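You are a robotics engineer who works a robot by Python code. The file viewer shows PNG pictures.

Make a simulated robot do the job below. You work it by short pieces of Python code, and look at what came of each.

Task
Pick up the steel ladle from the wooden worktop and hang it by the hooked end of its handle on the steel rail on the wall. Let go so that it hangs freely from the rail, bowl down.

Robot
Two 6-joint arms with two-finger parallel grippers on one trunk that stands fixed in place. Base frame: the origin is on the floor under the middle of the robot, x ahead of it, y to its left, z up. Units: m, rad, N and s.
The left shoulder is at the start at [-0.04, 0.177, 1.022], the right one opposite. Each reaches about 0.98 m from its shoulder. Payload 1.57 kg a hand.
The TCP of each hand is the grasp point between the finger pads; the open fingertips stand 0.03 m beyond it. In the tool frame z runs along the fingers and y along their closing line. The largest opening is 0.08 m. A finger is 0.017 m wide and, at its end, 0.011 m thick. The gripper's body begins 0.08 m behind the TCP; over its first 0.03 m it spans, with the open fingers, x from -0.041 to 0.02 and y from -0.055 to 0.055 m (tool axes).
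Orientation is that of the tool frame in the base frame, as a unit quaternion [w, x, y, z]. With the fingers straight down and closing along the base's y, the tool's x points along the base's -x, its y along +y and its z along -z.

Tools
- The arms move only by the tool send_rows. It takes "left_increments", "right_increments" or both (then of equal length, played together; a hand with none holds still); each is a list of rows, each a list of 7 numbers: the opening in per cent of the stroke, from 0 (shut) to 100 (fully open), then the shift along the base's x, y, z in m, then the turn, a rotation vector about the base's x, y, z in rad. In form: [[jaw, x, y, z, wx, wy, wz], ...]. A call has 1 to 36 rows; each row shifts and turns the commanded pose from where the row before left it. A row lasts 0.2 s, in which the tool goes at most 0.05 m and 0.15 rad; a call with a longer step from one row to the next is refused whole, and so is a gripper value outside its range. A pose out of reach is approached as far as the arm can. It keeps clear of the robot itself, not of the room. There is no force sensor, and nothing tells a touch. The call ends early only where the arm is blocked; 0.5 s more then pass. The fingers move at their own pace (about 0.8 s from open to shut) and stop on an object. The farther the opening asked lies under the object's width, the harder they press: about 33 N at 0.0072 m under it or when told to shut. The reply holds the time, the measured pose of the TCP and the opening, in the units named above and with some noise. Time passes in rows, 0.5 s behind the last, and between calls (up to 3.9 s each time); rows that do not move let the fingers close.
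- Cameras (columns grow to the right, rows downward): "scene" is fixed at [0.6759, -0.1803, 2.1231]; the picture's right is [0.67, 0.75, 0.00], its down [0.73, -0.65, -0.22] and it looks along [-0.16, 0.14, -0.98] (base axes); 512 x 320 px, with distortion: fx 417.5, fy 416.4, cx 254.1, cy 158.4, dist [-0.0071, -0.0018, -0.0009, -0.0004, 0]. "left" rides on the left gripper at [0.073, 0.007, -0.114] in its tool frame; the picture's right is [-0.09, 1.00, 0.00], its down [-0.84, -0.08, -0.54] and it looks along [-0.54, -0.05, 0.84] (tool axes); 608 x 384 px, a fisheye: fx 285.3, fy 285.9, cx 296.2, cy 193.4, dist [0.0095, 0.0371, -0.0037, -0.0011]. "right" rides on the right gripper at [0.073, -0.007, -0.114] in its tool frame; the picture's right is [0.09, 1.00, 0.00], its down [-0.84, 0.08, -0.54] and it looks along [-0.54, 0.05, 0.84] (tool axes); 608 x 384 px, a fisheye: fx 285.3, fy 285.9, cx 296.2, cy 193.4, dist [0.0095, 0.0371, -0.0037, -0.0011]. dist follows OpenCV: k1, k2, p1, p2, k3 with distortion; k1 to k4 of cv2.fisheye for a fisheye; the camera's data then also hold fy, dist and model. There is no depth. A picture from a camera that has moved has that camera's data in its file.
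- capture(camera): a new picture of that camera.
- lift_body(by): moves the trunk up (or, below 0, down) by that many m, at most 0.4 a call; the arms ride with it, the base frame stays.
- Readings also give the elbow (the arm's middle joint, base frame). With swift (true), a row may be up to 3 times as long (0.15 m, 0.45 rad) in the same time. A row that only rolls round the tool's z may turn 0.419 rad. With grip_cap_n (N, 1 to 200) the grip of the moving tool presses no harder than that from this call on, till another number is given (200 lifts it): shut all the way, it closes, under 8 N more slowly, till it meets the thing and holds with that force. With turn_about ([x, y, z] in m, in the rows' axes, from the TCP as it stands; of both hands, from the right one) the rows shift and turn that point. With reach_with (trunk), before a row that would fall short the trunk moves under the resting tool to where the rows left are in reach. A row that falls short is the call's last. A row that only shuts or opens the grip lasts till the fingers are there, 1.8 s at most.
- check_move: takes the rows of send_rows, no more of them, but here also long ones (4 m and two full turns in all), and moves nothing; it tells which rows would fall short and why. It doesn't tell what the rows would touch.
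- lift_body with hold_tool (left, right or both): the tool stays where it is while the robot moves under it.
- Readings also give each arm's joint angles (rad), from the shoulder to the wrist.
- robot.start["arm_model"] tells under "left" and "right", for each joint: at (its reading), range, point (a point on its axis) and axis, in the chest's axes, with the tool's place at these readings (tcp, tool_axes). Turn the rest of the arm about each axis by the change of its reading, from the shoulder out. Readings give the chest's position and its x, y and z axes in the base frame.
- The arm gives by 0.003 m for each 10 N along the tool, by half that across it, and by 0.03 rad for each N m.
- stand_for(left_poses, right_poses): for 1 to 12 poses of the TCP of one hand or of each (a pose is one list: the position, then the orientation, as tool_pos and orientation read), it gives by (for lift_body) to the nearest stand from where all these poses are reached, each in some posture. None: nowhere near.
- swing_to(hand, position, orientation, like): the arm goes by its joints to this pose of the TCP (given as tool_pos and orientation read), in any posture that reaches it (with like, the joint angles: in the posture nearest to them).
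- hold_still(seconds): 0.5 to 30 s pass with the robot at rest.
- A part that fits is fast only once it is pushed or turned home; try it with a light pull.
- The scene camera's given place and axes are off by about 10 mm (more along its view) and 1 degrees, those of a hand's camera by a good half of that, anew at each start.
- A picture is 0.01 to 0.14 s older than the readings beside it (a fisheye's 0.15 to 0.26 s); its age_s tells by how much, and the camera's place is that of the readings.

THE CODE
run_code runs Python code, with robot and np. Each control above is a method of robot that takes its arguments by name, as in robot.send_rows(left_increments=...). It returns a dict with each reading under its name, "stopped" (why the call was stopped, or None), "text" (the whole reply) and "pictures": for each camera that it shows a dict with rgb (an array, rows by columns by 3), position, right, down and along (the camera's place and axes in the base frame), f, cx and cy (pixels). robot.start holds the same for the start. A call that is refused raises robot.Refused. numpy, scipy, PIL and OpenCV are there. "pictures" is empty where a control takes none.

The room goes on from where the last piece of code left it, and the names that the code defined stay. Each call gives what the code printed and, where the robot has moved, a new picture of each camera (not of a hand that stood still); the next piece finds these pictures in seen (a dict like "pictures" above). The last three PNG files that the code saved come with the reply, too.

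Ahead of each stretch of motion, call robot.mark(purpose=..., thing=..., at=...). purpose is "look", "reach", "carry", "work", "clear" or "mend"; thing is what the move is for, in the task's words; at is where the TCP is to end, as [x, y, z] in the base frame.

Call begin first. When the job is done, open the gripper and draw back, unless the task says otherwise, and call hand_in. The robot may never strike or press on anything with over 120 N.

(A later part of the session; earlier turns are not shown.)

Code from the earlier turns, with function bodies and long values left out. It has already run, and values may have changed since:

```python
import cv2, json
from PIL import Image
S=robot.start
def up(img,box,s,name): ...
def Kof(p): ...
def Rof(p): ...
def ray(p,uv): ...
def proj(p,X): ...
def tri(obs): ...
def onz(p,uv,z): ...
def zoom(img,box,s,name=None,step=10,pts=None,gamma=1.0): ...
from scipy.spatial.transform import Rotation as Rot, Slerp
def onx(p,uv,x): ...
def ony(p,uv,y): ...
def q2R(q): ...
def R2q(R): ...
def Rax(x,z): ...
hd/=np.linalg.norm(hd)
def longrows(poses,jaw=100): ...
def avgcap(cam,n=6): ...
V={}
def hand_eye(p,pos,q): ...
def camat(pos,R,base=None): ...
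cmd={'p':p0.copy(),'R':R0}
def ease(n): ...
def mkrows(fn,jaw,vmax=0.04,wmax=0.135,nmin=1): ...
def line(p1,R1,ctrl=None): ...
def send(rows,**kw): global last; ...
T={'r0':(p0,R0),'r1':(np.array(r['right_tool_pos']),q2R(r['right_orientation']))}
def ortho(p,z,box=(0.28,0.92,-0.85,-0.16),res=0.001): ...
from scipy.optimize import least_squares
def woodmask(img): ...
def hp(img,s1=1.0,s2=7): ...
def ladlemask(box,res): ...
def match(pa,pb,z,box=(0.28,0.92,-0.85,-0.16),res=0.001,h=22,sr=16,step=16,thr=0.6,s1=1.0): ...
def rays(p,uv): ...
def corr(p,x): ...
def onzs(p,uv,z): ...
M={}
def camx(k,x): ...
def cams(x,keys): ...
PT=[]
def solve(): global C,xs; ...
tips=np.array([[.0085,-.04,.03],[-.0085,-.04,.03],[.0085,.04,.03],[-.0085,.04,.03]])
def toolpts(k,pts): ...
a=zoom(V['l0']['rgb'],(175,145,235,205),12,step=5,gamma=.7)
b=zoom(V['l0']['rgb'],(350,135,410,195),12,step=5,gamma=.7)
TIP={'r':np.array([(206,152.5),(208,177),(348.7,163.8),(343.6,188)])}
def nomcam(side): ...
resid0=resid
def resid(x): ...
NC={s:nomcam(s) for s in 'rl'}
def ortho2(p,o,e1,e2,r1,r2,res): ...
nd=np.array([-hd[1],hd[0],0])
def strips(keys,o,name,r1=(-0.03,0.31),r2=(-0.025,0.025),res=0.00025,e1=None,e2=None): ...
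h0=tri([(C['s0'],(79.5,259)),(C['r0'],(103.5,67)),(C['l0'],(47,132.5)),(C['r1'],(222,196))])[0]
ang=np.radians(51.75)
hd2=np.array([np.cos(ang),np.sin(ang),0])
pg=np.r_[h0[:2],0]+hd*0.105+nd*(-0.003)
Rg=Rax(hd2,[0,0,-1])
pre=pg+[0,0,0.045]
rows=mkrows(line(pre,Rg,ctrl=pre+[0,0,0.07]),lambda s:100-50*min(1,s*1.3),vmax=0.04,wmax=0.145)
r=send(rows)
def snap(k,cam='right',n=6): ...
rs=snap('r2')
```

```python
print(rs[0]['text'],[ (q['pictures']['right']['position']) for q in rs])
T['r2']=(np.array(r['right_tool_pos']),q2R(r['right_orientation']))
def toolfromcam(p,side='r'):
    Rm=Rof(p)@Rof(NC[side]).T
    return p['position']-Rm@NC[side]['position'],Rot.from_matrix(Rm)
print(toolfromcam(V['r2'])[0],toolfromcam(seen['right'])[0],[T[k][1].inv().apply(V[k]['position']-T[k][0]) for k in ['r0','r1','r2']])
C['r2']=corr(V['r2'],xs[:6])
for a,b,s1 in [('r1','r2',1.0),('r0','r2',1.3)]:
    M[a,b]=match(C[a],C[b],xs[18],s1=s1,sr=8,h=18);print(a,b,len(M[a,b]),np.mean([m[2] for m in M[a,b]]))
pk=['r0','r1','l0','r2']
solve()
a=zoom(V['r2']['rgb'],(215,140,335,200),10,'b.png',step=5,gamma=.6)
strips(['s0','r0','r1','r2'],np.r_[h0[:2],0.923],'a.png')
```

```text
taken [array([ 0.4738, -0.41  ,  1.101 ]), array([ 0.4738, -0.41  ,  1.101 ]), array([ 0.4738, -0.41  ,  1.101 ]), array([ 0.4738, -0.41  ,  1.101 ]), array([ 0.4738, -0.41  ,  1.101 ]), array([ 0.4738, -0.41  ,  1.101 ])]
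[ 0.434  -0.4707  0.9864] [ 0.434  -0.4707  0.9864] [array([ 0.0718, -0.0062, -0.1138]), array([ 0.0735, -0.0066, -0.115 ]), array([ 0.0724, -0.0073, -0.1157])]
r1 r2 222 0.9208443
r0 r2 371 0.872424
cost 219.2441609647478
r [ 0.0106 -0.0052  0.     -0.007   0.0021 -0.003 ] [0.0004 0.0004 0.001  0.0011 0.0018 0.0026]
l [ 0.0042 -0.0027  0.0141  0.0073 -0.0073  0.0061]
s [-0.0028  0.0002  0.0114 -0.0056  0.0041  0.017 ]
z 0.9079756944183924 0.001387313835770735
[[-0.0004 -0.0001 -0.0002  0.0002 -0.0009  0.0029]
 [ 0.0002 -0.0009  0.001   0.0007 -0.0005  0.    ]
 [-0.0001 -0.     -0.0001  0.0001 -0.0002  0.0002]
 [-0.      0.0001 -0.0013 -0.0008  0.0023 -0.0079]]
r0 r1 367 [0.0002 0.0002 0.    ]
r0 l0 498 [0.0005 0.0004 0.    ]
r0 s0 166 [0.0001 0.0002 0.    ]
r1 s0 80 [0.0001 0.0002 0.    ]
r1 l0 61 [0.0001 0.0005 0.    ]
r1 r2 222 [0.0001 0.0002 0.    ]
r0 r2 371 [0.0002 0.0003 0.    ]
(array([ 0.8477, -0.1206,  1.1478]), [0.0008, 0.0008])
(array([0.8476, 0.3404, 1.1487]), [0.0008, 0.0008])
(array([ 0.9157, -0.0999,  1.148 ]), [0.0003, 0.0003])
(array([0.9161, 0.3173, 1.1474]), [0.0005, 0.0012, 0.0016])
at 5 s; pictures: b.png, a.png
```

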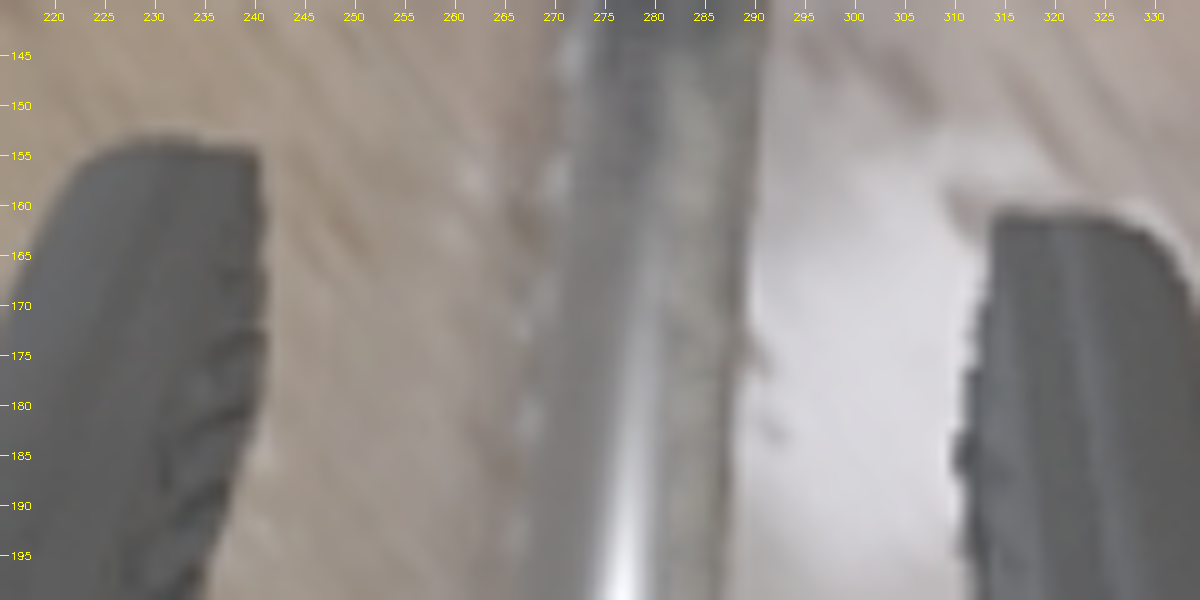

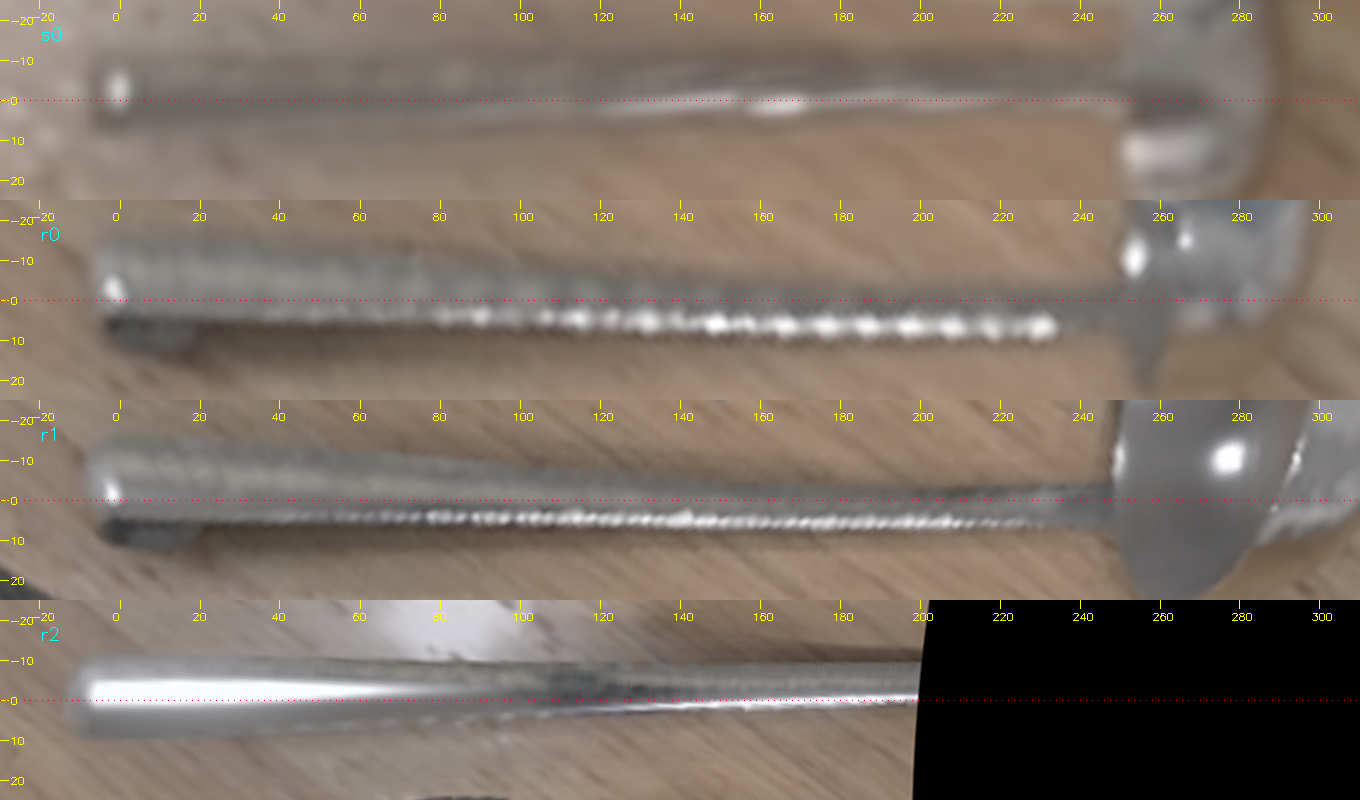

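```python
TIPS=[('r',0.0800,np.array([(206,152.5),(208,177),(348.7,163.8),(343.6,188)])),
      ('r',0.0399,np.array([(240.5,154.3),(241.2,179),(313.8,160.6),(310.8,185.5)])),
      ('l',0.0798,TIP['l'])]
NC['r']['position']=np.array([0.0728,-0.0067,-0.1146])
sig_p,sig_r=0.0007,0.003
def tipsat(g): return np.array([[.0085,-g/2,.03],[-.0085,-g/2,.03],[.0085,g/2,.03],[-.0085,g/2,.03]])
EXTRA=[]
def resid(x):
    gofs=x[-1];x=x[:-1]
    r0_=resid0(x);n=6*len(pk)
    r0_[-n:]=(x[19:].reshape(-1,6)/np.array([sig_p]*3+[sig_r]*3)).ravel()
    r=[r0_,[gofs/0.002]]
    for s,g,uv in TIPS:
        r.append(((proj(corr(NC[s],camx(s,x)),tipsat(g+gofs))-uv)/np.array([0.4,1.0])).ravel())
    for f in EXTRA: r.append(f(x))
    return np.concatenate(r)
def solve():
    global xs,C,gofs
    x0=np.zeros(20+6*len(pk));x0[:19]=xs[:19]
    s=least_squares(resid,x0,loss='soft_l1',x_scale=0.005);xs=s.x[:-1];gofs=s.x[-1]
    sd=np.sqrt(np.diag(np.linalg.inv(s.jac.T@s.jac)))
    print('cost',s.cost,'gofs',gofs);print('r',xs[:6],sd[:6]);print('l',xs[6:12]);print('s',xs[12:18]);print('z',xs[18],sd[18]);print(xs[19:].reshape(-1,6))
    C=cams(xs,V.keys())
    for ob in PT: print(tri([(C[k],uv) for k,uv in ob]))
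solve()
# tool pose implied by view r2
def tool_of(k):
    nc=corr(NC[k[0]],camx(k,xs));Rm=Rof(C[k])@Rof(nc).T
    return C[k]['position']-Rm@nc['position'],Rot.from_matrix(Rm)
tp,tRm=tool_of('r2');print(tp,(tRm*cmd['R'].inv()).as_rotvec(),'tip clearance',tp[2]-0.03-xs[18])
for uv in [(271,265),(278.7,180),(297.5,2)]:
    for z in (0.912,0.922,0.931):
        print(uv,z,tRm.inv().apply(onz(C['r2'],uv,z)-tp))
```

```text
cost 213.0838926663535 gofs 0.0016742910520330988
r [ 0.0108 -0.0047 -0.0021 -0.0066  0.0041 -0.0048] [0.0004 0.0004 0.0012 0.002  0.0023 0.0031]
l [ 0.0041 -0.0025  0.012   0.0071 -0.0054  0.0035]
s [-0.0025 -0.0003  0.0095 -0.0048  0.0036  0.0144]
z 0.9097018937295497 0.0015325549543167435
[[-0.0004  0.0002 -0.      0.0002 -0.0015  0.0024]
 [ 0.0001 -0.0004  0.0014  0.0005 -0.0014 -0.0006]
 [ 0.     -0.0001 -0.0001  0.0007 -0.0009  0.0005]
 [-0.0003  0.0002 -0.0009 -0.0016  0.0019 -0.0086]]
(array([ 0.8473, -0.1192,  1.1494]), [0.0008, 0.0008])
(array([0.8459, 0.3421, 1.1504]), [0.0009, 0.0009])
(array([ 0.9152, -0.0983,  1.1496]), [0.0004, 0.0004])
(array([0.9145, 0.319 , 1.149 ]), [0.0005, 0.0012, 0.0016])
[ 0.4341 -0.471   0.9872] [0.0021 0.0013 0.0062] tip clearance 0.04752359563151909
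(271, 265) 0.912 [-0.1291 -0.0006  0.0751]
(271, 265) 0.922 [-0.1181 -0.0003  0.0651]
(271, 265) 0.931 [-0.1082 -0.0001  0.0561]
(278.7, 180) 0.912 [-0.0332  0.0012  0.0752]
(278.7, 180) 0.922 [-0.0273  0.0013  0.0652]
(278.7, 180) 0.931 [-0.022   0.0014  0.0562]
(297.5, 2) 0.912 [0.0946 0.0031 0.0753]
(297.5, 2) 0.922 [0.0938 0.0031 0.0653]
(297.5, 2) 0.931 [0.093  0.0031 0.0563]
at 5 s; pictures: none, as the robot has not moved
```

```python
pg=cmd['p']+np.array([0,0,-0.0442])-nd*0.0015
Rg=Rot.from_rotvec([0,0,-0.012])*cmd['R']
robot.mark(purpose='reach',thing='steel ladle',at=[float(v) for v in pg])
rows=mkrows(line(pg,Rg),lambda s:50-10*s,vmax=0.016,nmin=4)
rows+=[[40,0,0,0,0,0,0],[0,0,0,0,0,0,0]]
r=send(rows)
rs=snap('r3');T['r3']=(np.array(r['right_tool_pos']),q2R(r['right_orientation']))
zoom(V['r3']['rgb'],(0,0,608,384),2.5,'a.png',step=50,gamma=.8)
```

```text
6 rows; stopped: None
pos [0.4341, -0.4723, 0.9419] cmd [ 0.4361 -0.4726  0.9434] rot err [-0.0001 -0.0045 -0.0024] open 0.0146 j [0.578, 0.449, 0.0, 1.946, 0.065, 1.475, 1.672] elbow [0.1209, -0.2546, 1.3166] chest [-0.0707, 0.0004, 1.0248]
at 7 s; pictures: scene, right, a.png
```

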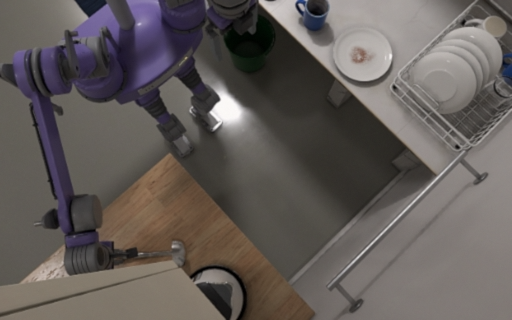

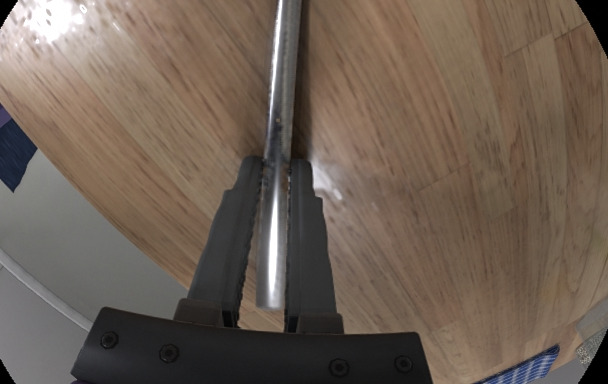

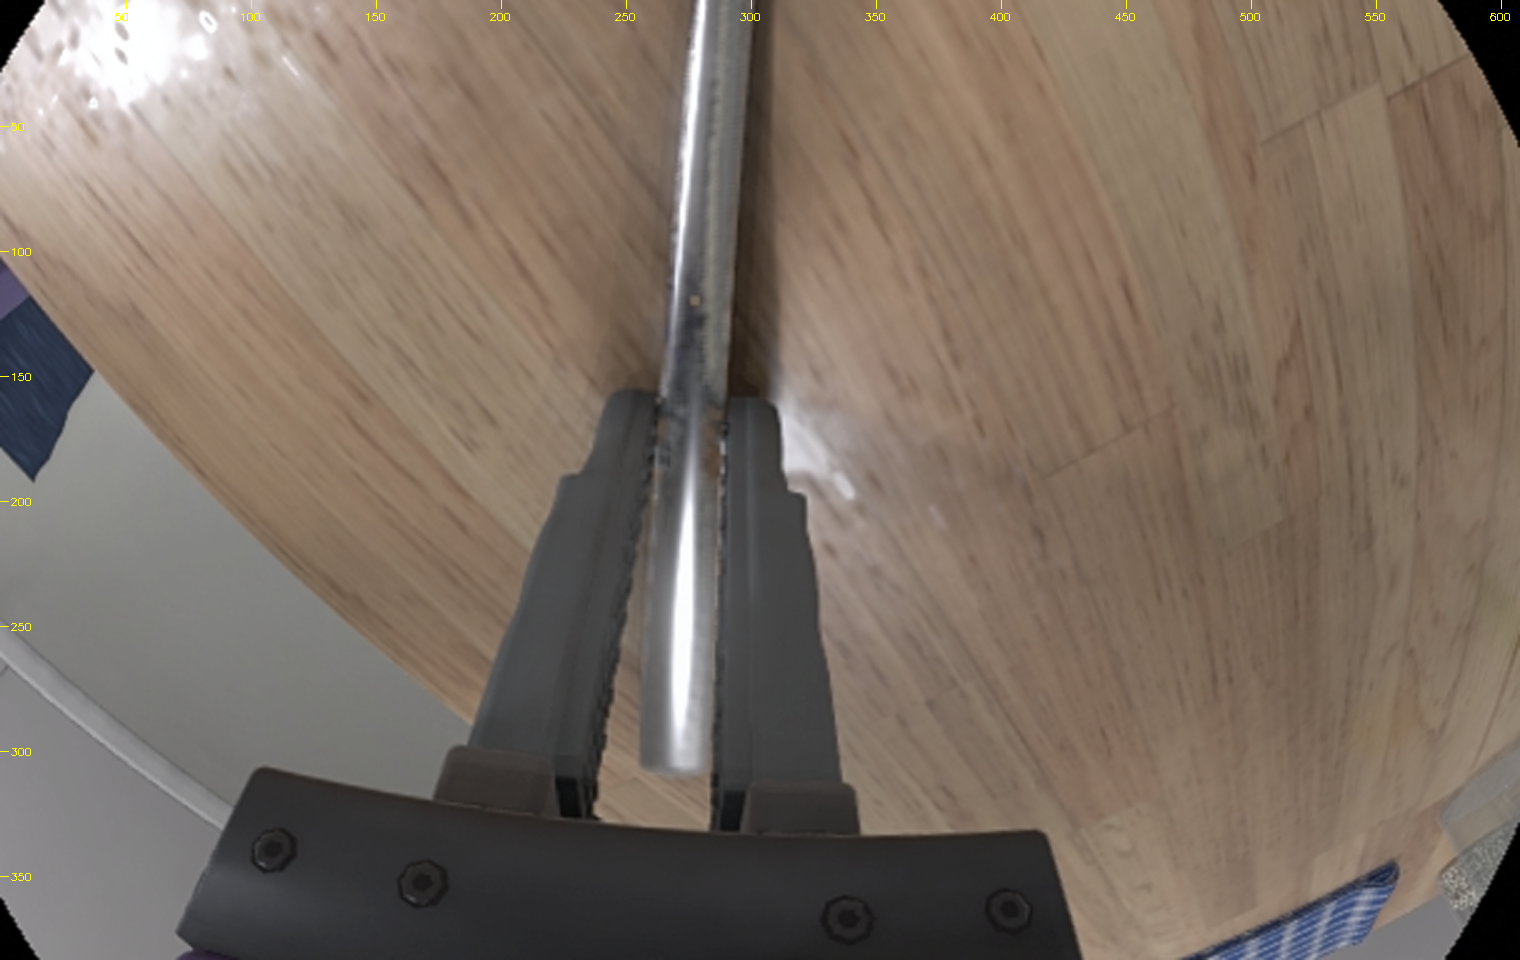

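```python
AM=S['arm_model']['right'];q0=np.array(AM['at']);pts=np.array(AM['point']);axs=np.array(AM['axis'],float)
axs[1]=[0.0026,1,0];axs[3]=[0.0026,1,0];axs[2]=[0,0,1]
axs/=np.linalg.norm(axs,axis=1)[:,None]
chp=np.array([-0.0707,0.0004,1.0248]);chR=np.array(S['chest axes']).T
print(chR)
def fk(q,full=False):
    R=np.eye(3);t=np.zeros(3);J=[]
    for i in range(7):
        J.append(chp+chR@(R@pts[i]+t))
        Ri=Rot.from_rotvec(axs[i]*(q[i]-q0[i])).as_matrix();ti=pts[i]-Ri@pts[i]
        t=R@ti+t;R=R@Ri
    p=chp+chR@(R@np.array(AM['tcp'])+t);Rt=Rot.from_matrix(chR@R@np.array(AM['tool_axes']).T)
    return (p,Rt,np.array(J)) if full else (p,Rt)
for q,k in [(S['right_joint angles'],'r0'),([0.562,0.119,0,1.56,0.063,1.475,0.627],'r1'),([0.579,0.394,0,1.827,0.065,1.475,1.66],'r2'),(r['right_joint angles'],'r3')]:
    p,Rt,J=fk(q,True);print(k,p-T[k][0],(Rt*T[k][1].inv()).as_rotvec(),J[3])
```

```text
[[ 0.9937  0.      0.1122]
 [ 0.      1.      0.    ]
 [-0.1122  0.      0.9937]]
r0 [-0.0005  0.0006 -0.0009] [-0.0002 -0.0001 -0.0018] [ 0.0405 -0.1763  1.3548]
r1 [-0.1731  0.1097  0.0045] [ 0.4449  0.7115 -0.0482] [ 0.0316 -0.1979  1.3562]
r2 [-0.2901  0.1897  0.0143] [ 0.7521  1.1581 -0.0849] [ 0.1043 -0.2483  1.3239]
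r3 [-0.3236  0.2125  0.0441] [ 0.847   1.3056 -0.0965] [ 0.1178 -0.2576  1.3146]
at 7 s; pictures: none, as the robot has not moved
```

```python
L1,L2=0.3432,0.3168;sh=np.array([0.03,-0.1766,0])
def Rz(a): return Rot.from_rotvec([0,0,a]).as_matrix()
def Ry(a): return Rot.from_rotvec([0,a,0]).as_matrix()
def Rx(a): return Rot.from_rotvec([a,0,0]).as_matrix()
R_t0=np.array([[0,0,1],[0,1,0],[-1,0,0.]])  # tool axes (columns) at j5=j6=j7=0
def fk(q,full=False):
    Z=Rz(-q[0]);el=sh+Z@np.array([L1*np.sin(q[1]),0,L1*np.cos(q[1])]);w5=el+Z@np.array([L2*np.sin(q[3]),0,L2*np.cos(q[3])]);w=w5+Z@[0.1,0,0]
    Rt=Z@Rx(q[4])@Ry(q[5])@Rx(q[6])@R_t0;p=w+0.22*Rt[:,2]
    o=(chp+chR@p,Rot.from_matrix(chR@Rt))
    return o+(np.array([chp+chR@a for a in (el,w5,w)]),) if full else o
for q,k in [(S['right_joint angles'],'r0'),([0.562,0.119,0,1.56,0.063,1.475,0.627],'r1'),([0.579,0.394,0,1.827,0.065,1.475,1.66],'r2'),(r['right_joint angles'],'r3')]:
    p,Rt=fk(q);print(k,p-T[k][0],(Rt*T[k][1].inv()).as_rotvec(),p)
def ik(p,R,q):
    def f(x):
        a,b=fk(np.insert(x,2,0));return np.r_[a-p,0.3*(b*R.inv()).as_rotvec()]
    s=least_squares(f,np.delete(q,2));return np.insert(s.x,2,0)
qg=np.array(r['right_joint angles'])
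# body sample points in tool frame
th=np.linspace(0,2*np.pi,12,endpoint=False)
bowlp=np.vstack([np.c_[np.full(12,0.145),0.04*np.sin(th),-0.008+0.04*np.cos(th)],np.c_[np.full(12,0.175),0.03*np.sin(th),-0.008+0.03*np.cos(th)],[[0.187,0,-0.005]]])
hookp=np.array([[-0.11,0,0.01],[-0.11,0,0.033],[-0.085,0,0.033]])
camp=np.array([[x,y,z] for x in (0.05,0.105) for y in (-.04,.03) for z in (-0.095,-0.15)])
bodyp=np.array([[x,y,z] for x in (-0.045,0.03) for y in (-.06,.06) for z in (-0.08,-0.25)]+[[0,0,0.03]])
allp=np.vstack([bowlp,hookp,camp,bodyp])
def boxd(X,lo,hi): return np.linalg.norm(np.maximum(0,np.maximum(np.array(lo)-X,X-np.array(hi))),axis=1).min()
def clear(p,R):
    X=p+R.apply(allp)
    ket=np.hypot(np.maximum(0,np.hypot(X[:,0]-0.695,X[:,1]+0.345)-0.09),np.maximum(0,X[:,2]-1.17)).min()
    return np.array([ket,boxd(X,[0.29,-2,0],[0.92,-0.18,0.91]),boxd(X,[0.59,-2,1.36],[0.92,-0.30,2]),0.915-X[:,0].max()])
tl=np.radians(4.8);Rh=Rax([np.sin(tl),0,-np.cos(tl)],[np.cos(tl),0,np.sin(tl)])
rail=np.array([0.847,0.02,1.1497])
p_in=rail-Rh.apply([-0.072,0,0.021]);print('in',p_in)
p_pre=p_in+[-0.045,0,0];
plift=cmd['p']+[-0.008,-0.003,0.075]
def carry(s,a=plift,Ra=cmd['R']):
    c1=a+[0.0,0.07,0.11];c2=p_pre+[-0.30,-0.03,0.04]
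    p=(1-s)**3*a+3*s*(1-s)**2*c1+3*s*s*(1-s)*c2+s**3*p_pre
    u=np.clip((s-0.08)/0.87,0,1);u=0.5*u+0.5*(3*u*u-2*u**3)
    return p,Rot.from_rotvec((Rh*Ra.inv()).as_rotvec()*u)*Ra
q=qg.copy()
for s in np.linspace(0,1,21):
    p,R=carry(s);q=ik(p,R,q);print(round(s,2),p.round(3),q.round(2),clear(p,R).round(3))
```

```text
r0 [-0.0007  0.0006 -0.0009] [-0.0002  0.0006 -0.002 ] [ 0.3723 -0.1769  1.3392]
r1 [-0.0005  0.0012 -0.0001] [-0.0013  0.0001  0.0016] [ 0.3829 -0.4196  1.1   ]
r2 [-0.0009  0.0007  0.0009] [ 0.      0.0003 -0.0002] [ 0.434  -0.4703  0.986 ]
r3 [-0.0001 -0.0006  0.0003] [ 0.002   0.0012 -0.0005] [ 0.434  -0.4729  0.9422]
in [0.8321 0.02   1.0762]
0.0 [ 0.428 -0.476  1.018] [0.6  0.36 0.   1.74 0.06 1.48 1.65] [0.044 0.075 0.133 0.354]
0.05 [ 0.429 -0.463  1.034] [0.58 0.33 0.   1.7  0.06 1.48 1.67] [0.043 0.091 0.122 0.353]
0.1 [ 0.43  -0.446  1.048] [0.54 0.29 0.   1.67 0.05 1.45 1.69] [0.046 0.104 0.115 0.354]
0.15 [ 0.433 -0.424  1.06 ] [ 0.49  0.22  0.    1.66 -0.    1.39  1.69] [0.057 0.112 0.113 0.359]
0.2 [ 0.437 -0.4    1.07 ] [ 0.42  0.14  0.    1.65 -0.07  1.32  1.69] [0.07  0.116 0.116 0.365]
0.25 [ 0.442 -0.373  1.079] [ 0.33  0.07  0.    1.65 -0.15  1.24  1.71] [0.088 0.117 0.124 0.371]
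0.3 [ 0.449 -0.343  1.087] [ 0.23  0.01  0.    1.66 -0.26  1.17  1.75] [0.11  0.113 0.144 0.378]
0.35 [ 0.458 -0.312  1.093] [ 0.12 -0.04  0.    1.68 -0.39  1.1   1.8 ] [0.126 0.107 0.173 0.382]
0.4 [ 0.468 -0.28   1.098] [ 0.01 -0.07  0.    1.72 -0.54  1.05  1.85] [0.131 0.1   0.189 0.382]
0.45 [ 0.481 -0.246  1.101] [-0.1  -0.08  0.    1.77 -0.7   1.02  1.89] [0.119 0.098 0.194 0.38 ]
0.5 [ 0.495 -0.213  1.104] [-0.2  -0.06  0.    1.83 -0.87  0.99  1.92] [0.099 0.101 0.211 0.376]
0.55 [ 0.512 -0.18   1.105] [-0.28 -0.02  0.    1.91 -1.02  0.95  1.93] [0.086 0.107 0.201 0.367]
0.6 [ 0.531 -0.147  1.105] [-0.34  0.03  0.    1.99 -1.17  0.91  1.93] [0.088 0.113 0.197 0.353]
0.65 [ 0.553 -0.116  1.104] [-0.38  0.11  0.    2.06 -1.3   0.85  1.91] [0.104 0.12  0.205 0.33 ]
0.7 [ 0.577 -0.087  1.102] [-0.4   0.19  0.    2.12 -1.43  0.78  1.9 ] [0.13  0.128 0.226 0.304]
0.75 [ 0.604 -0.06   1.1  ] [-0.4   0.28  0.    2.17 -1.56  0.69  1.89] [0.161 0.136 0.253 0.277]
0.8 [ 0.635 -0.036  1.096] [-0.39  0.38  0.    2.19 -1.68  0.61  1.9 ] [0.193 0.143 0.282 0.248]
0.85 [ 0.668 -0.016  1.092] [-0.37  0.47  0.    2.19 -1.82  0.52  1.93] [0.208 0.148 0.31  0.212]
0.9 [0.704 0.001 1.087] [-0.35  0.57  0.    2.16 -1.97  0.44  2.  ] [0.208 0.152 0.334 0.171]
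0.95 [0.744 0.013 1.082] [-0.33  0.68  0.    2.11 -2.12  0.38  2.09] [0.209 0.155 0.349 0.127]
1.0 [0.787 0.02  1.076] [-0.32  0.8   0.    2.01 -2.14  0.37  2.11] [0.215 0.161 0.358 0.084]
at 7 s; pictures: none, as the robot has not moved
```

```python
JQ={'r0':S['right_joint angles'],'r1':[0.562,0.119,0,1.56,0.063,1.475,0.627],'r2':[0.579,0.394,0,1.827,0.065,1.475,1.66],'r3':list(qg)}
robot.mark(purpose='carry',thing='steel ladle',at=[float(v) for v in p_in])
rows=mkrows(line(plift,cmd['R']),0,vmax=0.022,nmin=4)
r=send(rows)
rs=snap('r4');T['r4']=(np.array(r['right_tool_pos']),q2R(r['right_orientation']));JQ['r4']=r['right_joint angles']
a=zoom(V['r3']['rgb'],(230,0,330,330),3,step=20,gamma=.8);b=zoom(V['r4']['rgb'],(230,0,330,330),3,step=20,gamma=.8)
c=zoom(V['r3']['rgb'],(245,280,295,335),9,step=5,gamma=.8);d=zoom(V['r4']['rgb'],(245,280,295,335),9,step=5,gamma=.8)
Image.fromarray(np.hstack([a,b,np.vstack([c,d])])).save('a.png')
```

```text
6 rows; stopped: None
pos [0.427, -0.4766, 1.0184] cmd [ 0.4281 -0.4756  1.0184] rot err [-0.0009 -0.0027 -0.0024] open 0.015 j [0.597, 0.354, 0.0, 1.74, 0.063, 1.477, 1.653] elbow [0.0941, -0.2426, 1.3286] chest [-0.0706, 0.0004, 1.0248]
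at 8 s; pictures: scene, right, a.png
```

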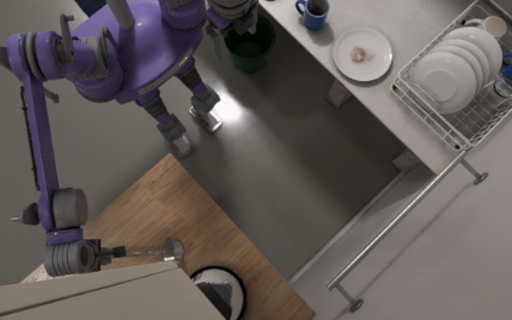

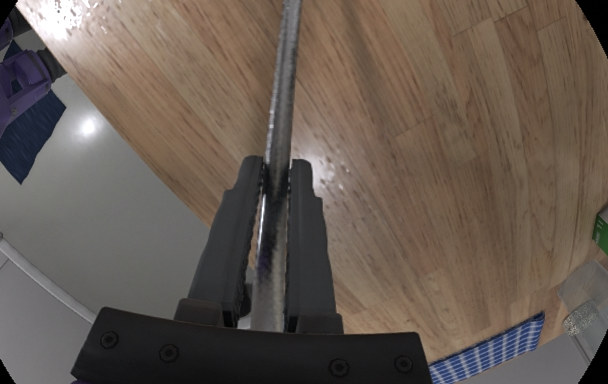

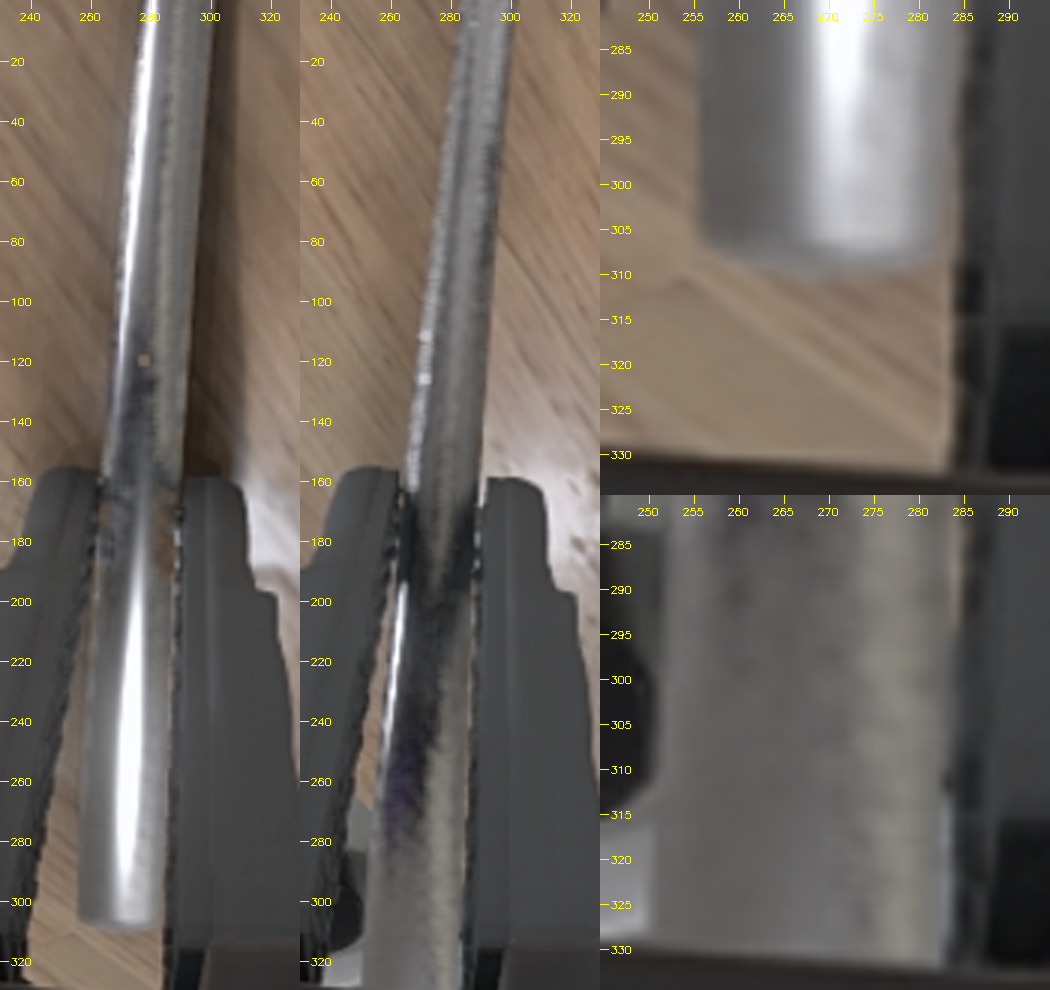

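```python
snap('s4','scene');snap('l4','left')
print(V['l4']['position'],V['l0']['position'])
a=zoom(V['s0']['rgb'],(65,220,205,290),8,gamma=.8);b=zoom(V['s4']['rgb'],(65,220,205,290),8,gamma=.8)
Image.fromarray(np.vstack([a,b])).save('a.png')
a=zoom(V['l0']['rgb'],(0,110,165,260),5,gamma=.8);b=zoom(V['l4']['rgb'],(0,110,165,260),5,gamma=.8)
Image.fromarray(np.hstack([a,b])).save('b.png')
zoom(V['r4']['rgb'],(0,0,608,384),2.5,'c.png',step=50,gamma=.8)
```

```text
[0.2707 0.0769 1.473 ] [0.2706 0.0769 1.473 ]
at 8 s; pictures: a.png, b.png, c.png
```

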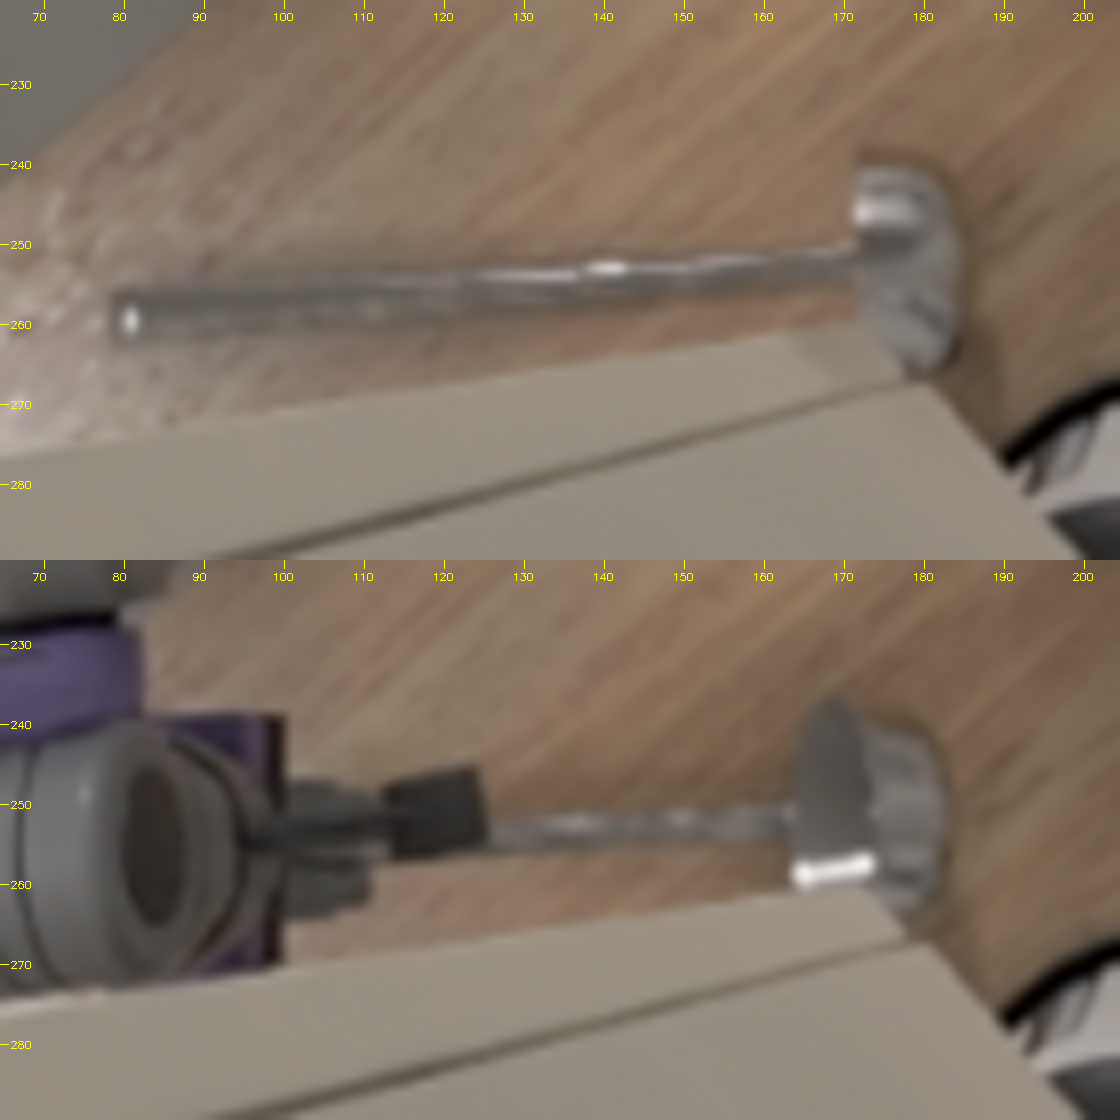

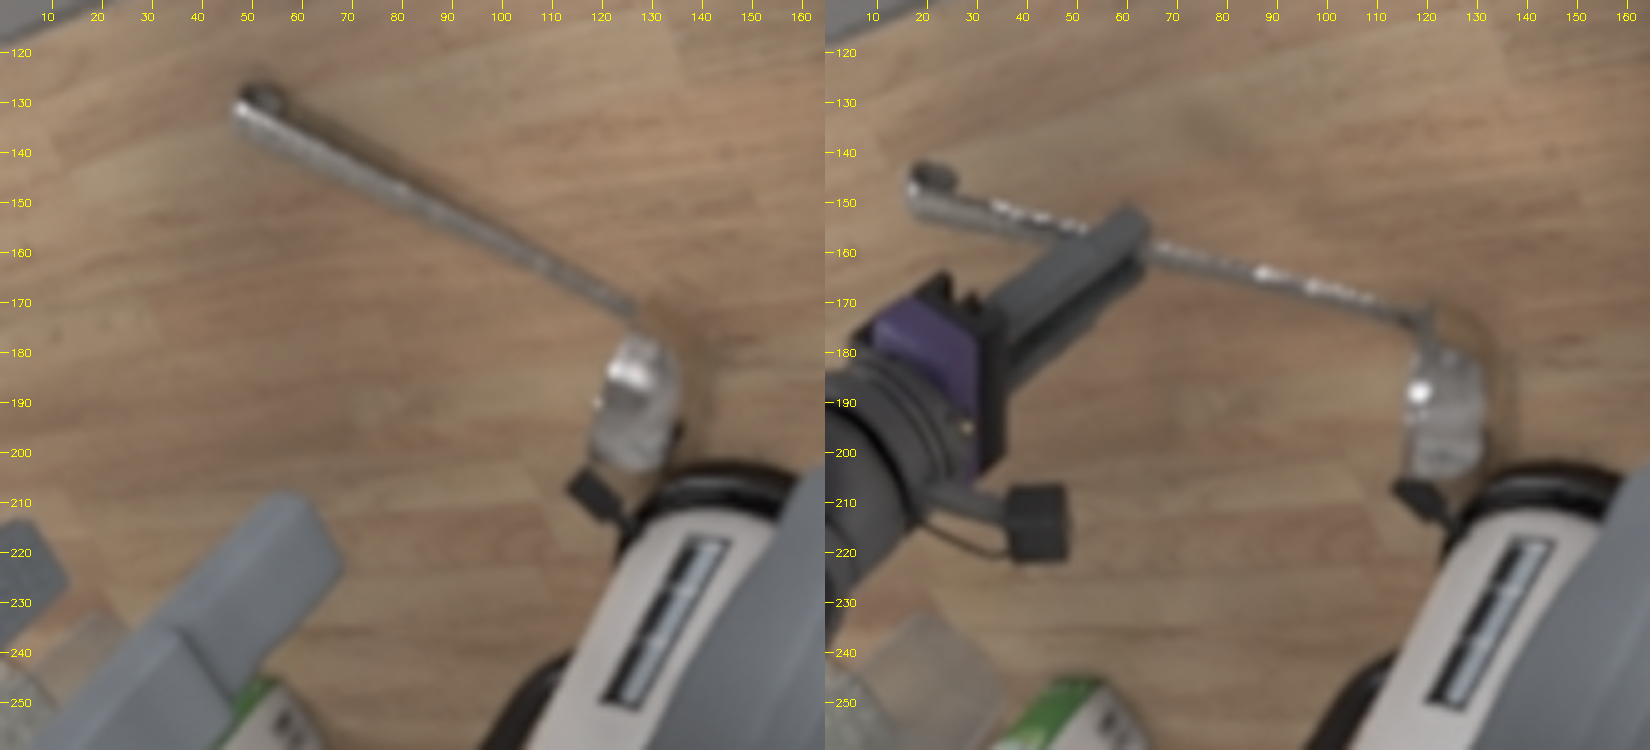

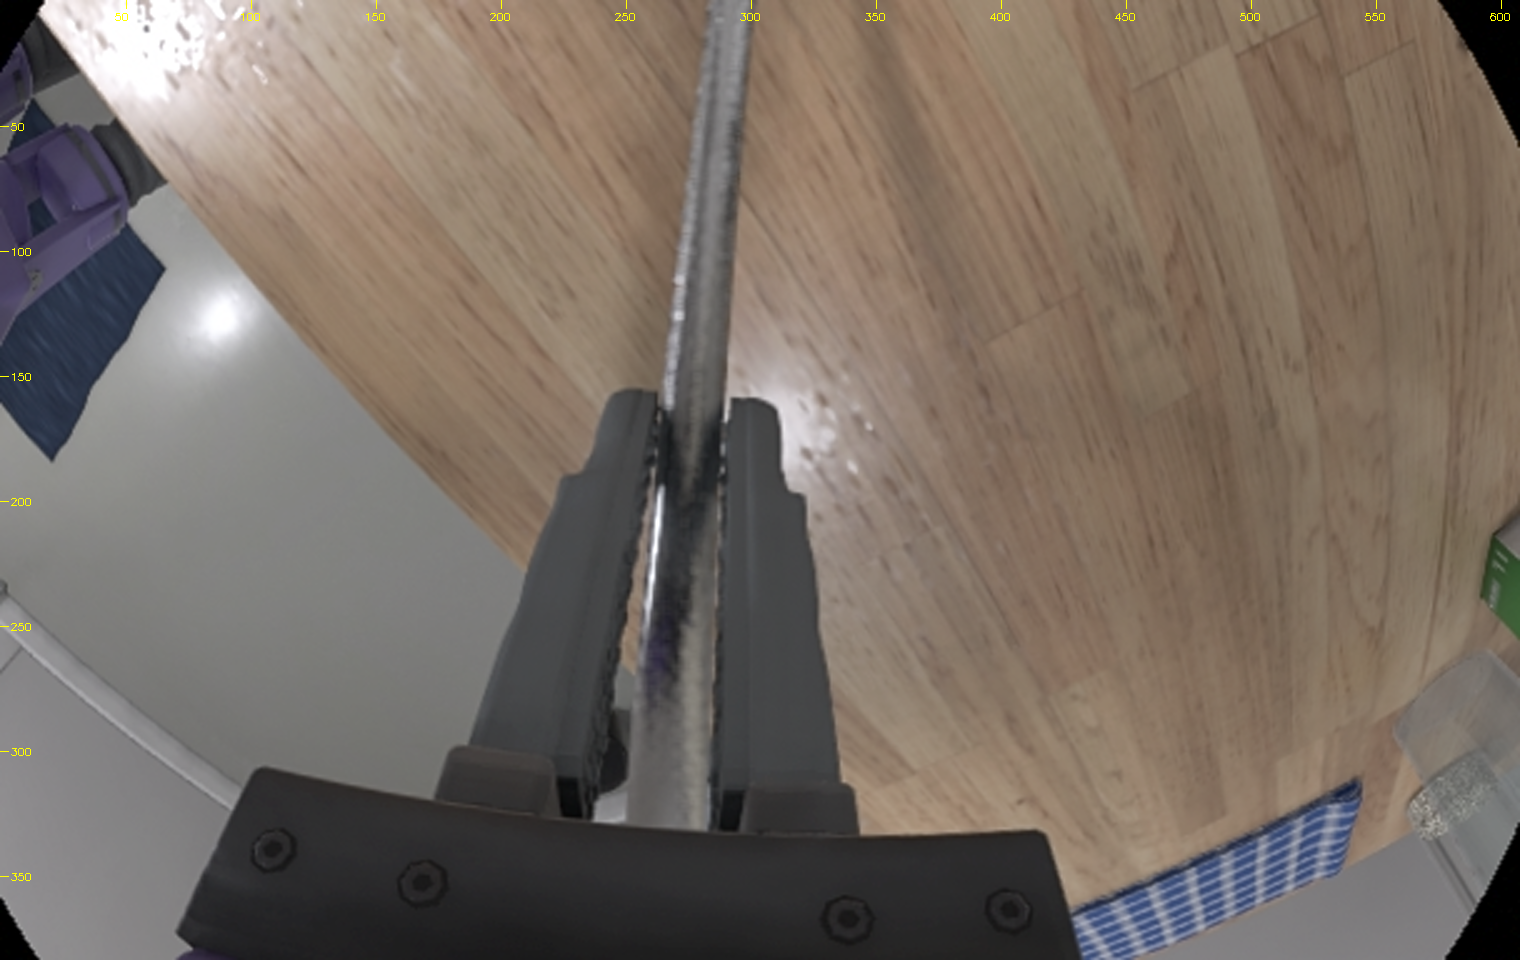

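```python
C['l4']=dict(C['l0']);C['l4']['rgb']=V['l4']['rgb'];C['s4']=dict(C['s0']);C['s4']['rgb']=V['s4']['rgb']
p4,R4=fk(JQ['r4']);p3,R3=fk(JQ['r3'])
def onplane(p,uv,o,n):
    a,d=ray(p,uv);return a+d*((o-a)@n)/(d@n)
n4=R4.as_matrix()[:,1]
for nm,c,pp,RR_,uvs in [('before',C['l0'],p3,R3,[(47,132.5),(126,172),(90,154.5)]),('after',C['l4'],p4,R4,[(16.5,147.5),(118,174),(90,165.3)])]:
    X=[onplane(c,uv,pp,RR_.as_matrix()[:,1]) for uv in uvs]
    d=X[1]-X[0];print(nm,np.array(X),'tool',RR_.inv().apply(np.array(X)-pp),'tilt',np.degrees(np.arcsin(-d[2]/np.linalg.norm(d))),np.linalg.norm(d))
print('neck',tri([(C['l4'],(118,174)),(C['s4'],(163.5,252.3))]))
def sideview(c,p,R,r1=(-0.14,0.22),r2=(-0.08,0.14),res=0.0004):
    M_=R.as_matrix();im=ortho2(c,p,M_[:,0],M_[:,2],r1,r2,res);im=(255*(im/255.)**.8).astype(np.uint8)
    for a in np.arange(np.ceil(r1[0]/.02)*.02,r1[1],0.02):
        X=int(round((a-r1[0])/res));cv2.putText(im,'%d'%round(a*1000),(X-8,12),0,.35,(255,255,0),1)
        for b in np.arange(np.ceil(r2[0]/.02)*.02,r2[1],0.02):
            Y=int(round((b-r2[0])/res));cv2.circle(im,(X,Y),1,(0,255,255),-1);cv2.putText(im,'%d'%round(b*1000),(2,Y+4),0,.35,(255,255,0),1)
    return im
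Image.fromarray(np.vstack([sideview(C['l0'],p3,R3),sideview(C['l4'],p4,R4)])).save('a.png')
```

```text
before [[ 0.3697 -0.552   0.9344]
 [ 0.5202 -0.3668  0.9091]
 [ 0.4543 -0.448   0.9207]] tool [[-0.102  -0.      0.0074]
 [ 0.1365 -0.      0.0336]
 [ 0.032   0.      0.0216]] tilt 6.07487230722719 0.23997035547370835
after [[ 0.3632 -0.5522  1.037 ]
 [ 0.5105 -0.371   0.9359]
 [ 0.4675 -0.4239  0.9594]] tool [[-0.0994 -0.     -0.018 ]
 [ 0.1341 -0.      0.0831]
 [ 0.066   0.      0.0596]] tilt 23.42048314727654 0.25450883494675897
neck (array([ 0.5113, -0.3717,  0.9347]), [0.0004, 0.0004])
at 8 s; pictures: a.png
```

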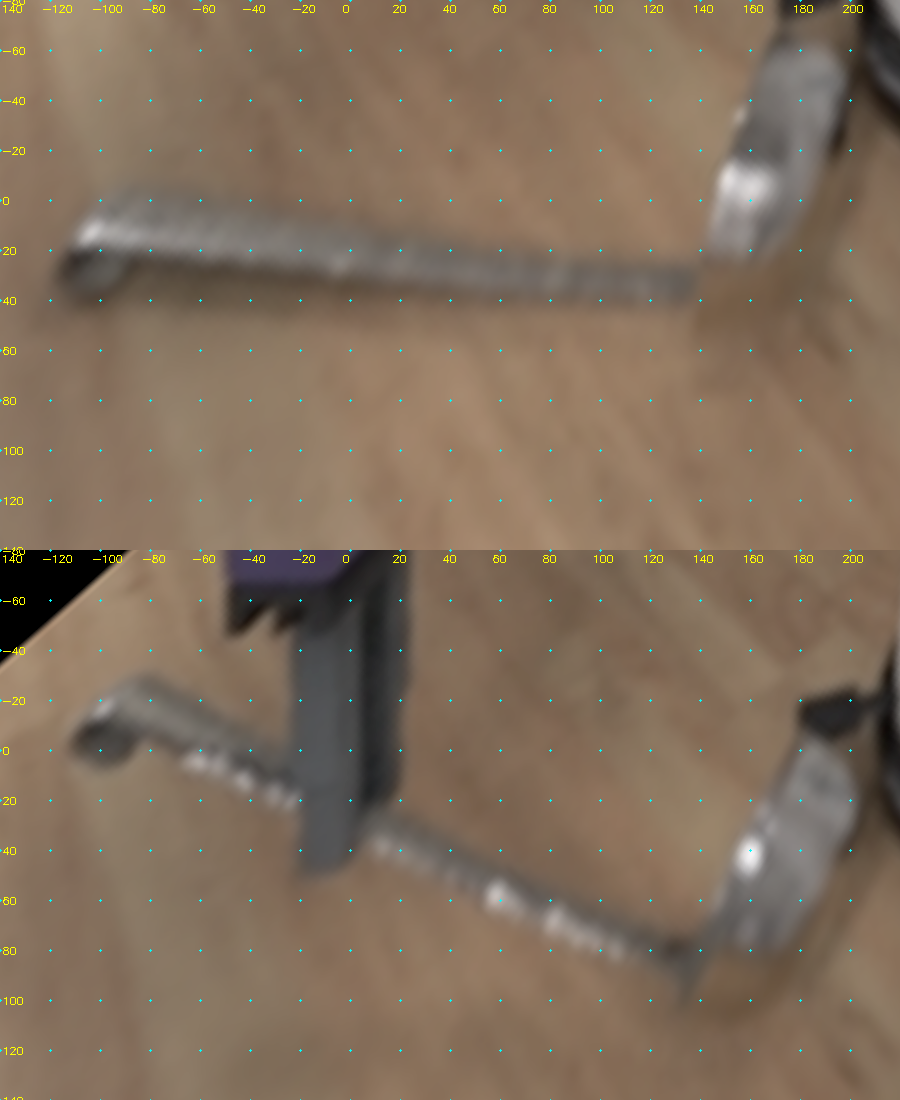

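```python
# ladle model in its own frame: u along handle from pivot toward the bowl, w toward its back
def ladle_pts(phi,piv=np.array([-0.0085,0,0.021])):
    u=np.array([np.cos(phi),0,np.sin(phi)]);w=np.array([-np.sin(phi),0,np.cos(phi)]);y=np.array([0,1.,0])
    b=[piv+u*0.156+y*0.04*np.sin(t)+w*(-0.04+0.04*np.cos(t)) for t in th]+[piv+u*0.195+y*0.03*np.sin(t)+w*(-0.04+0.03*np.cos(t)) for t in th]
    h=[piv-u*0.10,piv-u*0.10+w*0.022,piv-u*0.076+w*0.022]
    return np.array(b),np.array(h)
def clear(p,R,phi):
    b,h=ladle_pts(phi);X=p+R.apply(np.vstack([b,h,camp,bodyp]))
    ket=np.hypot(np.maximum(0,np.hypot(X[:,0]-0.695,X[:,1]+0.345)-0.09),np.maximum(0,X[:,2]-1.17)).min()
    return np.array([ket,boxd(X,[0.29,-2,0],[0.92,-0.18,0.91]),boxd(X,[0.59,-2,1.36],[0.92,-0.30,2]),0.915-X[:,0].max()])
phi=np.radians(24)
tl=np.radians(10)-phi;Rh=Rax([np.sin(tl),0,-np.cos(tl)],[np.cos(tl),0,np.sin(tl)])
p_pre=np.array([0.76,0.02,1.085])
def carry(s,a=cmd['p'].copy(),Ra=cmd['R']):
    c1=a+[0.0,0.05,0.17];c2=p_pre+[-0.28,-0.04,0.11]
    p=(1-s)**3*a+3*s*(1-s)**2*c1+3*s*s*(1-s)*c2+s**3*p_pre
    u=s
    return p,Rot.from_rotvec((Rh*Ra.inv()).as_rotvec()*u)*Ra
q=np.array(JQ['r4'])
for s in np.linspace(0,1,21):
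    p,R=carry(s);q=ik(p,R,q);b,h=ladle_pts(phi);H=p+R.apply(h[0]);v=C['l0']['position']-H
    print(round(s,2),p.round(3),q.round(2),clear(p,R,phi).round(3),clear(p,R,np.radians(50))[1].round(3),'tilt',np.degrees(np.arcsin(-R.apply([np.cos(phi),0,np.sin(phi)])[2])).round(),proj(C['l0'],[H,p]).round().tolist(),np.degrees(np.arccos(abs(v@R.apply([0,1,0]))/np.linalg.norm(v))).round(),np.linalg.norm(v).round(2))
```

```text
0.0 [ 0.428 -0.476  1.018] [0.6  0.36 0.   1.74 0.06 1.48 1.65] [0.036 0.017 0.133 0.346] 0.0 tilt 24.0 [[16.0, 149.0], [53.0, 165.0]] 52.0 0.77
0.05 [ 0.428 -0.466  1.043] [0.57 0.28 0.   1.69 0.02 1.41 1.59] [0.047 0.035 0.123 0.356] 0.0 tilt 26.0 [[10.0, 157.0], [49.0, 170.0]] 58.0 0.75
0.1 [ 0.43  -0.451  1.065] [ 0.53  0.21  0.    1.65 -0.02  1.33  1.55] [0.059 0.05  0.122 0.365] 0.0 tilt 28.0 [[6.0, 165.0], [47.0, 174.0]] 63.0 0.73
0.15 [ 0.432 -0.432  1.084] [ 0.48  0.13  0.    1.62 -0.07  1.26  1.52] [0.072 0.063 0.127 0.373] 0.0 tilt 31.0 [[4.0, 174.0], [47.0, 179.0]] 68.0 0.7
0.2 [ 0.436 -0.409  1.101] [ 0.42  0.06  0.    1.59 -0.12  1.19  1.5 ] [0.084 0.072 0.136 0.38 ] 0.011 tilt 34.0 [[4.0, 183.0], [49.0, 184.0]] 74.0 0.67
0.25 [ 0.441 -0.383  1.116] [ 0.34 -0.    0.    1.57 -0.19  1.13  1.5 ] [0.096 0.078 0.147 0.386] 0.022 tilt 37.0 [[6.0, 192.0], [54.0, 189.0]] 79.0 0.64
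0.3 [ 0.447 -0.354  1.129] [ 0.26 -0.06  0.    1.55 -0.26  1.07  1.51] [0.109 0.082 0.168 0.39 ] 0.031 tilt 40.0 [[11.0, 202.0], [61.0, 194.0]] 83.0 0.61
0.35 [ 0.455 -0.323  1.139] [ 0.17 -0.1   0.    1.55 -0.34  1.03  1.53] [0.126 0.084 0.161 0.391] 0.038 tilt 43.0 [[19.0, 213.0], [71.0, 200.0]] 88.0 0.58
0.4 [ 0.464 -0.291  1.147] [ 0.07 -0.12  0.    1.55 -0.44  0.99  1.57] [0.132 0.085 0.15  0.389] 0.043 tilt 46.0 [[29.0, 225.0], [83.0, 206.0]] 88.0 0.55
0.45 [ 0.476 -0.258  1.153] [-0.02 -0.13  0.    1.56 -0.54  0.96  1.6 ] [0.122 0.089 0.15  0.383] 0.047 tilt 50.0 [[43.0, 237.0], [98.0, 213.0]] 85.0 0.52
0.5 [ 0.489 -0.224  1.157] [-0.12 -0.13  0.    1.58 -0.64  0.95  1.63] [0.11  0.098 0.164 0.376] 0.048 tilt 53.0 [[60.0, 250.0], [116.0, 220.0]] 82.0 0.49
0.55 [ 0.504 -0.19   1.158] [-0.2  -0.1   0.    1.61 -0.74  0.93  1.65] [0.106 0.11  0.152 0.366] 0.053 tilt 57.0 [[81.0, 263.0], [136.0, 228.0]] 80.0 0.47
0.6 [ 0.522 -0.157  1.158] [-0.27 -0.06  0.    1.65 -0.83  0.91  1.65] [0.11  0.123 0.151 0.353] 0.065 tilt 61.0 [[106.0, 277.0], [158.0, 236.0]] 79.0 0.45
0.65 [ 0.542 -0.125  1.156] [-0.33 -0.01  0.    1.7  -0.91  0.88  1.64] [0.122 0.132 0.165 0.335] 0.081 tilt 65.0 [[133.0, 289.0], [181.0, 244.0]] 79.0 0.44
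0.7 [ 0.565 -0.095  1.151] [-0.37  0.06  0.    1.74 -0.98  0.85  1.61] [0.139 0.141 0.19  0.314] 0.099 tilt 68.0 [[161.0, 301.0], [203.0, 252.0]] 79.0 0.44
0.75 [ 0.59  -0.067  1.145] [-0.4   0.13  0.    1.78 -1.04  0.8   1.57] [0.161 0.15  0.22  0.289] 0.116 tilt 72.0 [[190.0, 311.0], [225.0, 260.0]] 81.0 0.44
0.8 [ 0.618 -0.042  1.137] [-0.41  0.21  0.    1.82 -1.09  0.73  1.52] [0.185 0.158 0.252 0.261] 0.132 tilt 75.0 [[217.0, 320.0], [244.0, 268.0]] 82.0 0.45
0.85 [ 0.649 -0.02   1.126] [-0.4   0.3   0.    1.86 -1.14  0.66  1.46] [0.208 0.164 0.283 0.229] 0.145 tilt 78.0 [[242.0, 326.0], [261.0, 275.0]] 83.0 0.47
0.9 [ 0.683 -0.002  1.114] [-0.39  0.4   0.    1.88 -1.17  0.57  1.39] [0.209 0.166 0.305 0.192] 0.154 tilt 81.0 [[262.0, 331.0], [274.0, 282.0]] 84.0 0.5
0.95 [0.72  0.011 1.101] [-0.37  0.51  0.    1.89 -1.19  0.47  1.31] [0.212 0.165 0.322 0.151] 0.16 tilt 81.0 [[278.0, 334.0], [284.0, 288.0]] 84.0 0.53
1.0 [0.76  0.02  1.085] [-0.33  0.63  0.    1.88 -1.18  0.36  1.21] [0.215 0.161 0.317 0.105] 0.163 tilt 80.0 [[290.0, 337.0], [291.0, 294.0]] 84.0 0.57
at 8 s; pictures: none, as the robot has not moved
```

```python
def smoothrows(fn,n,jaw=0,ramp=4):
    i=np.arange(n);v=np.minimum(1,np.minimum((i+.6)/ramp,(n-i-.4)/ramp));s=np.r_[0,np.cumsum(v)/v.sum()]
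    Ps=[fn(x) for x in s]
    rows=[[float(jaw),*map(float,Ps[i+1][0]-Ps[i][0]),*map(float,(Ps[i+1][1]*Ps[i][1].inv()).as_rotvec())] for i in range(n)]
    A=np.array(rows);print('max step',np.linalg.norm(A[:,1:4],axis=1).max(),np.linalg.norm(A[:,4:],axis=1).max())
    return rows
def allsnap(i):
    snap('r%d'%i);k='r%d'%i;T[k]=(np.array(last['right_tool_pos']),q2R(last['right_orientation']));JQ[k]=last['right_joint angles']
    snap('s%d'%i,'scene');snap('l%d'%i,'left')
    for c in 'ls':
        C[c+str(i)]=dict(C[c+'0']);C[c+str(i)]['rgb']=V[c+str(i)]['rgb']
r=send(smoothrows(lambda s:carry(0.4*s),13))
allsnap(5)
ims=[zoom(V[k]['rgb'],(230,0,330,335),3,step=20,gamma=.8) for k in ['r3','r4','r5']]
Image.fromarray(np.hstack(ims)).save('a.png')
zoom(V['l5']['rgb'],(0,140,260,320),5,'b.png',gamma=.8)
zoom(V['s5']['rgb'],(40,120,260,280),6,'c.png',gamma=.8)
```

```text
max step 0.028048391426741103 0.1064580509397398
13 rows; stopped: None
pos [0.4644, -0.2931, 1.1462] cmd [ 0.4643 -0.2911  1.147 ] rot err [ 0.0058 -0.0001 -0.0004] open 0.0147 j [0.079, -0.127, 0.0, 1.548, -0.431, 0.99, 1.562] elbow [-0.0429, -0.1713, 1.3648] chest [-0.0706, 0.0004, 1.0248]
at 11 s; pictures: scene, right, a.png, b.png, c.png
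```

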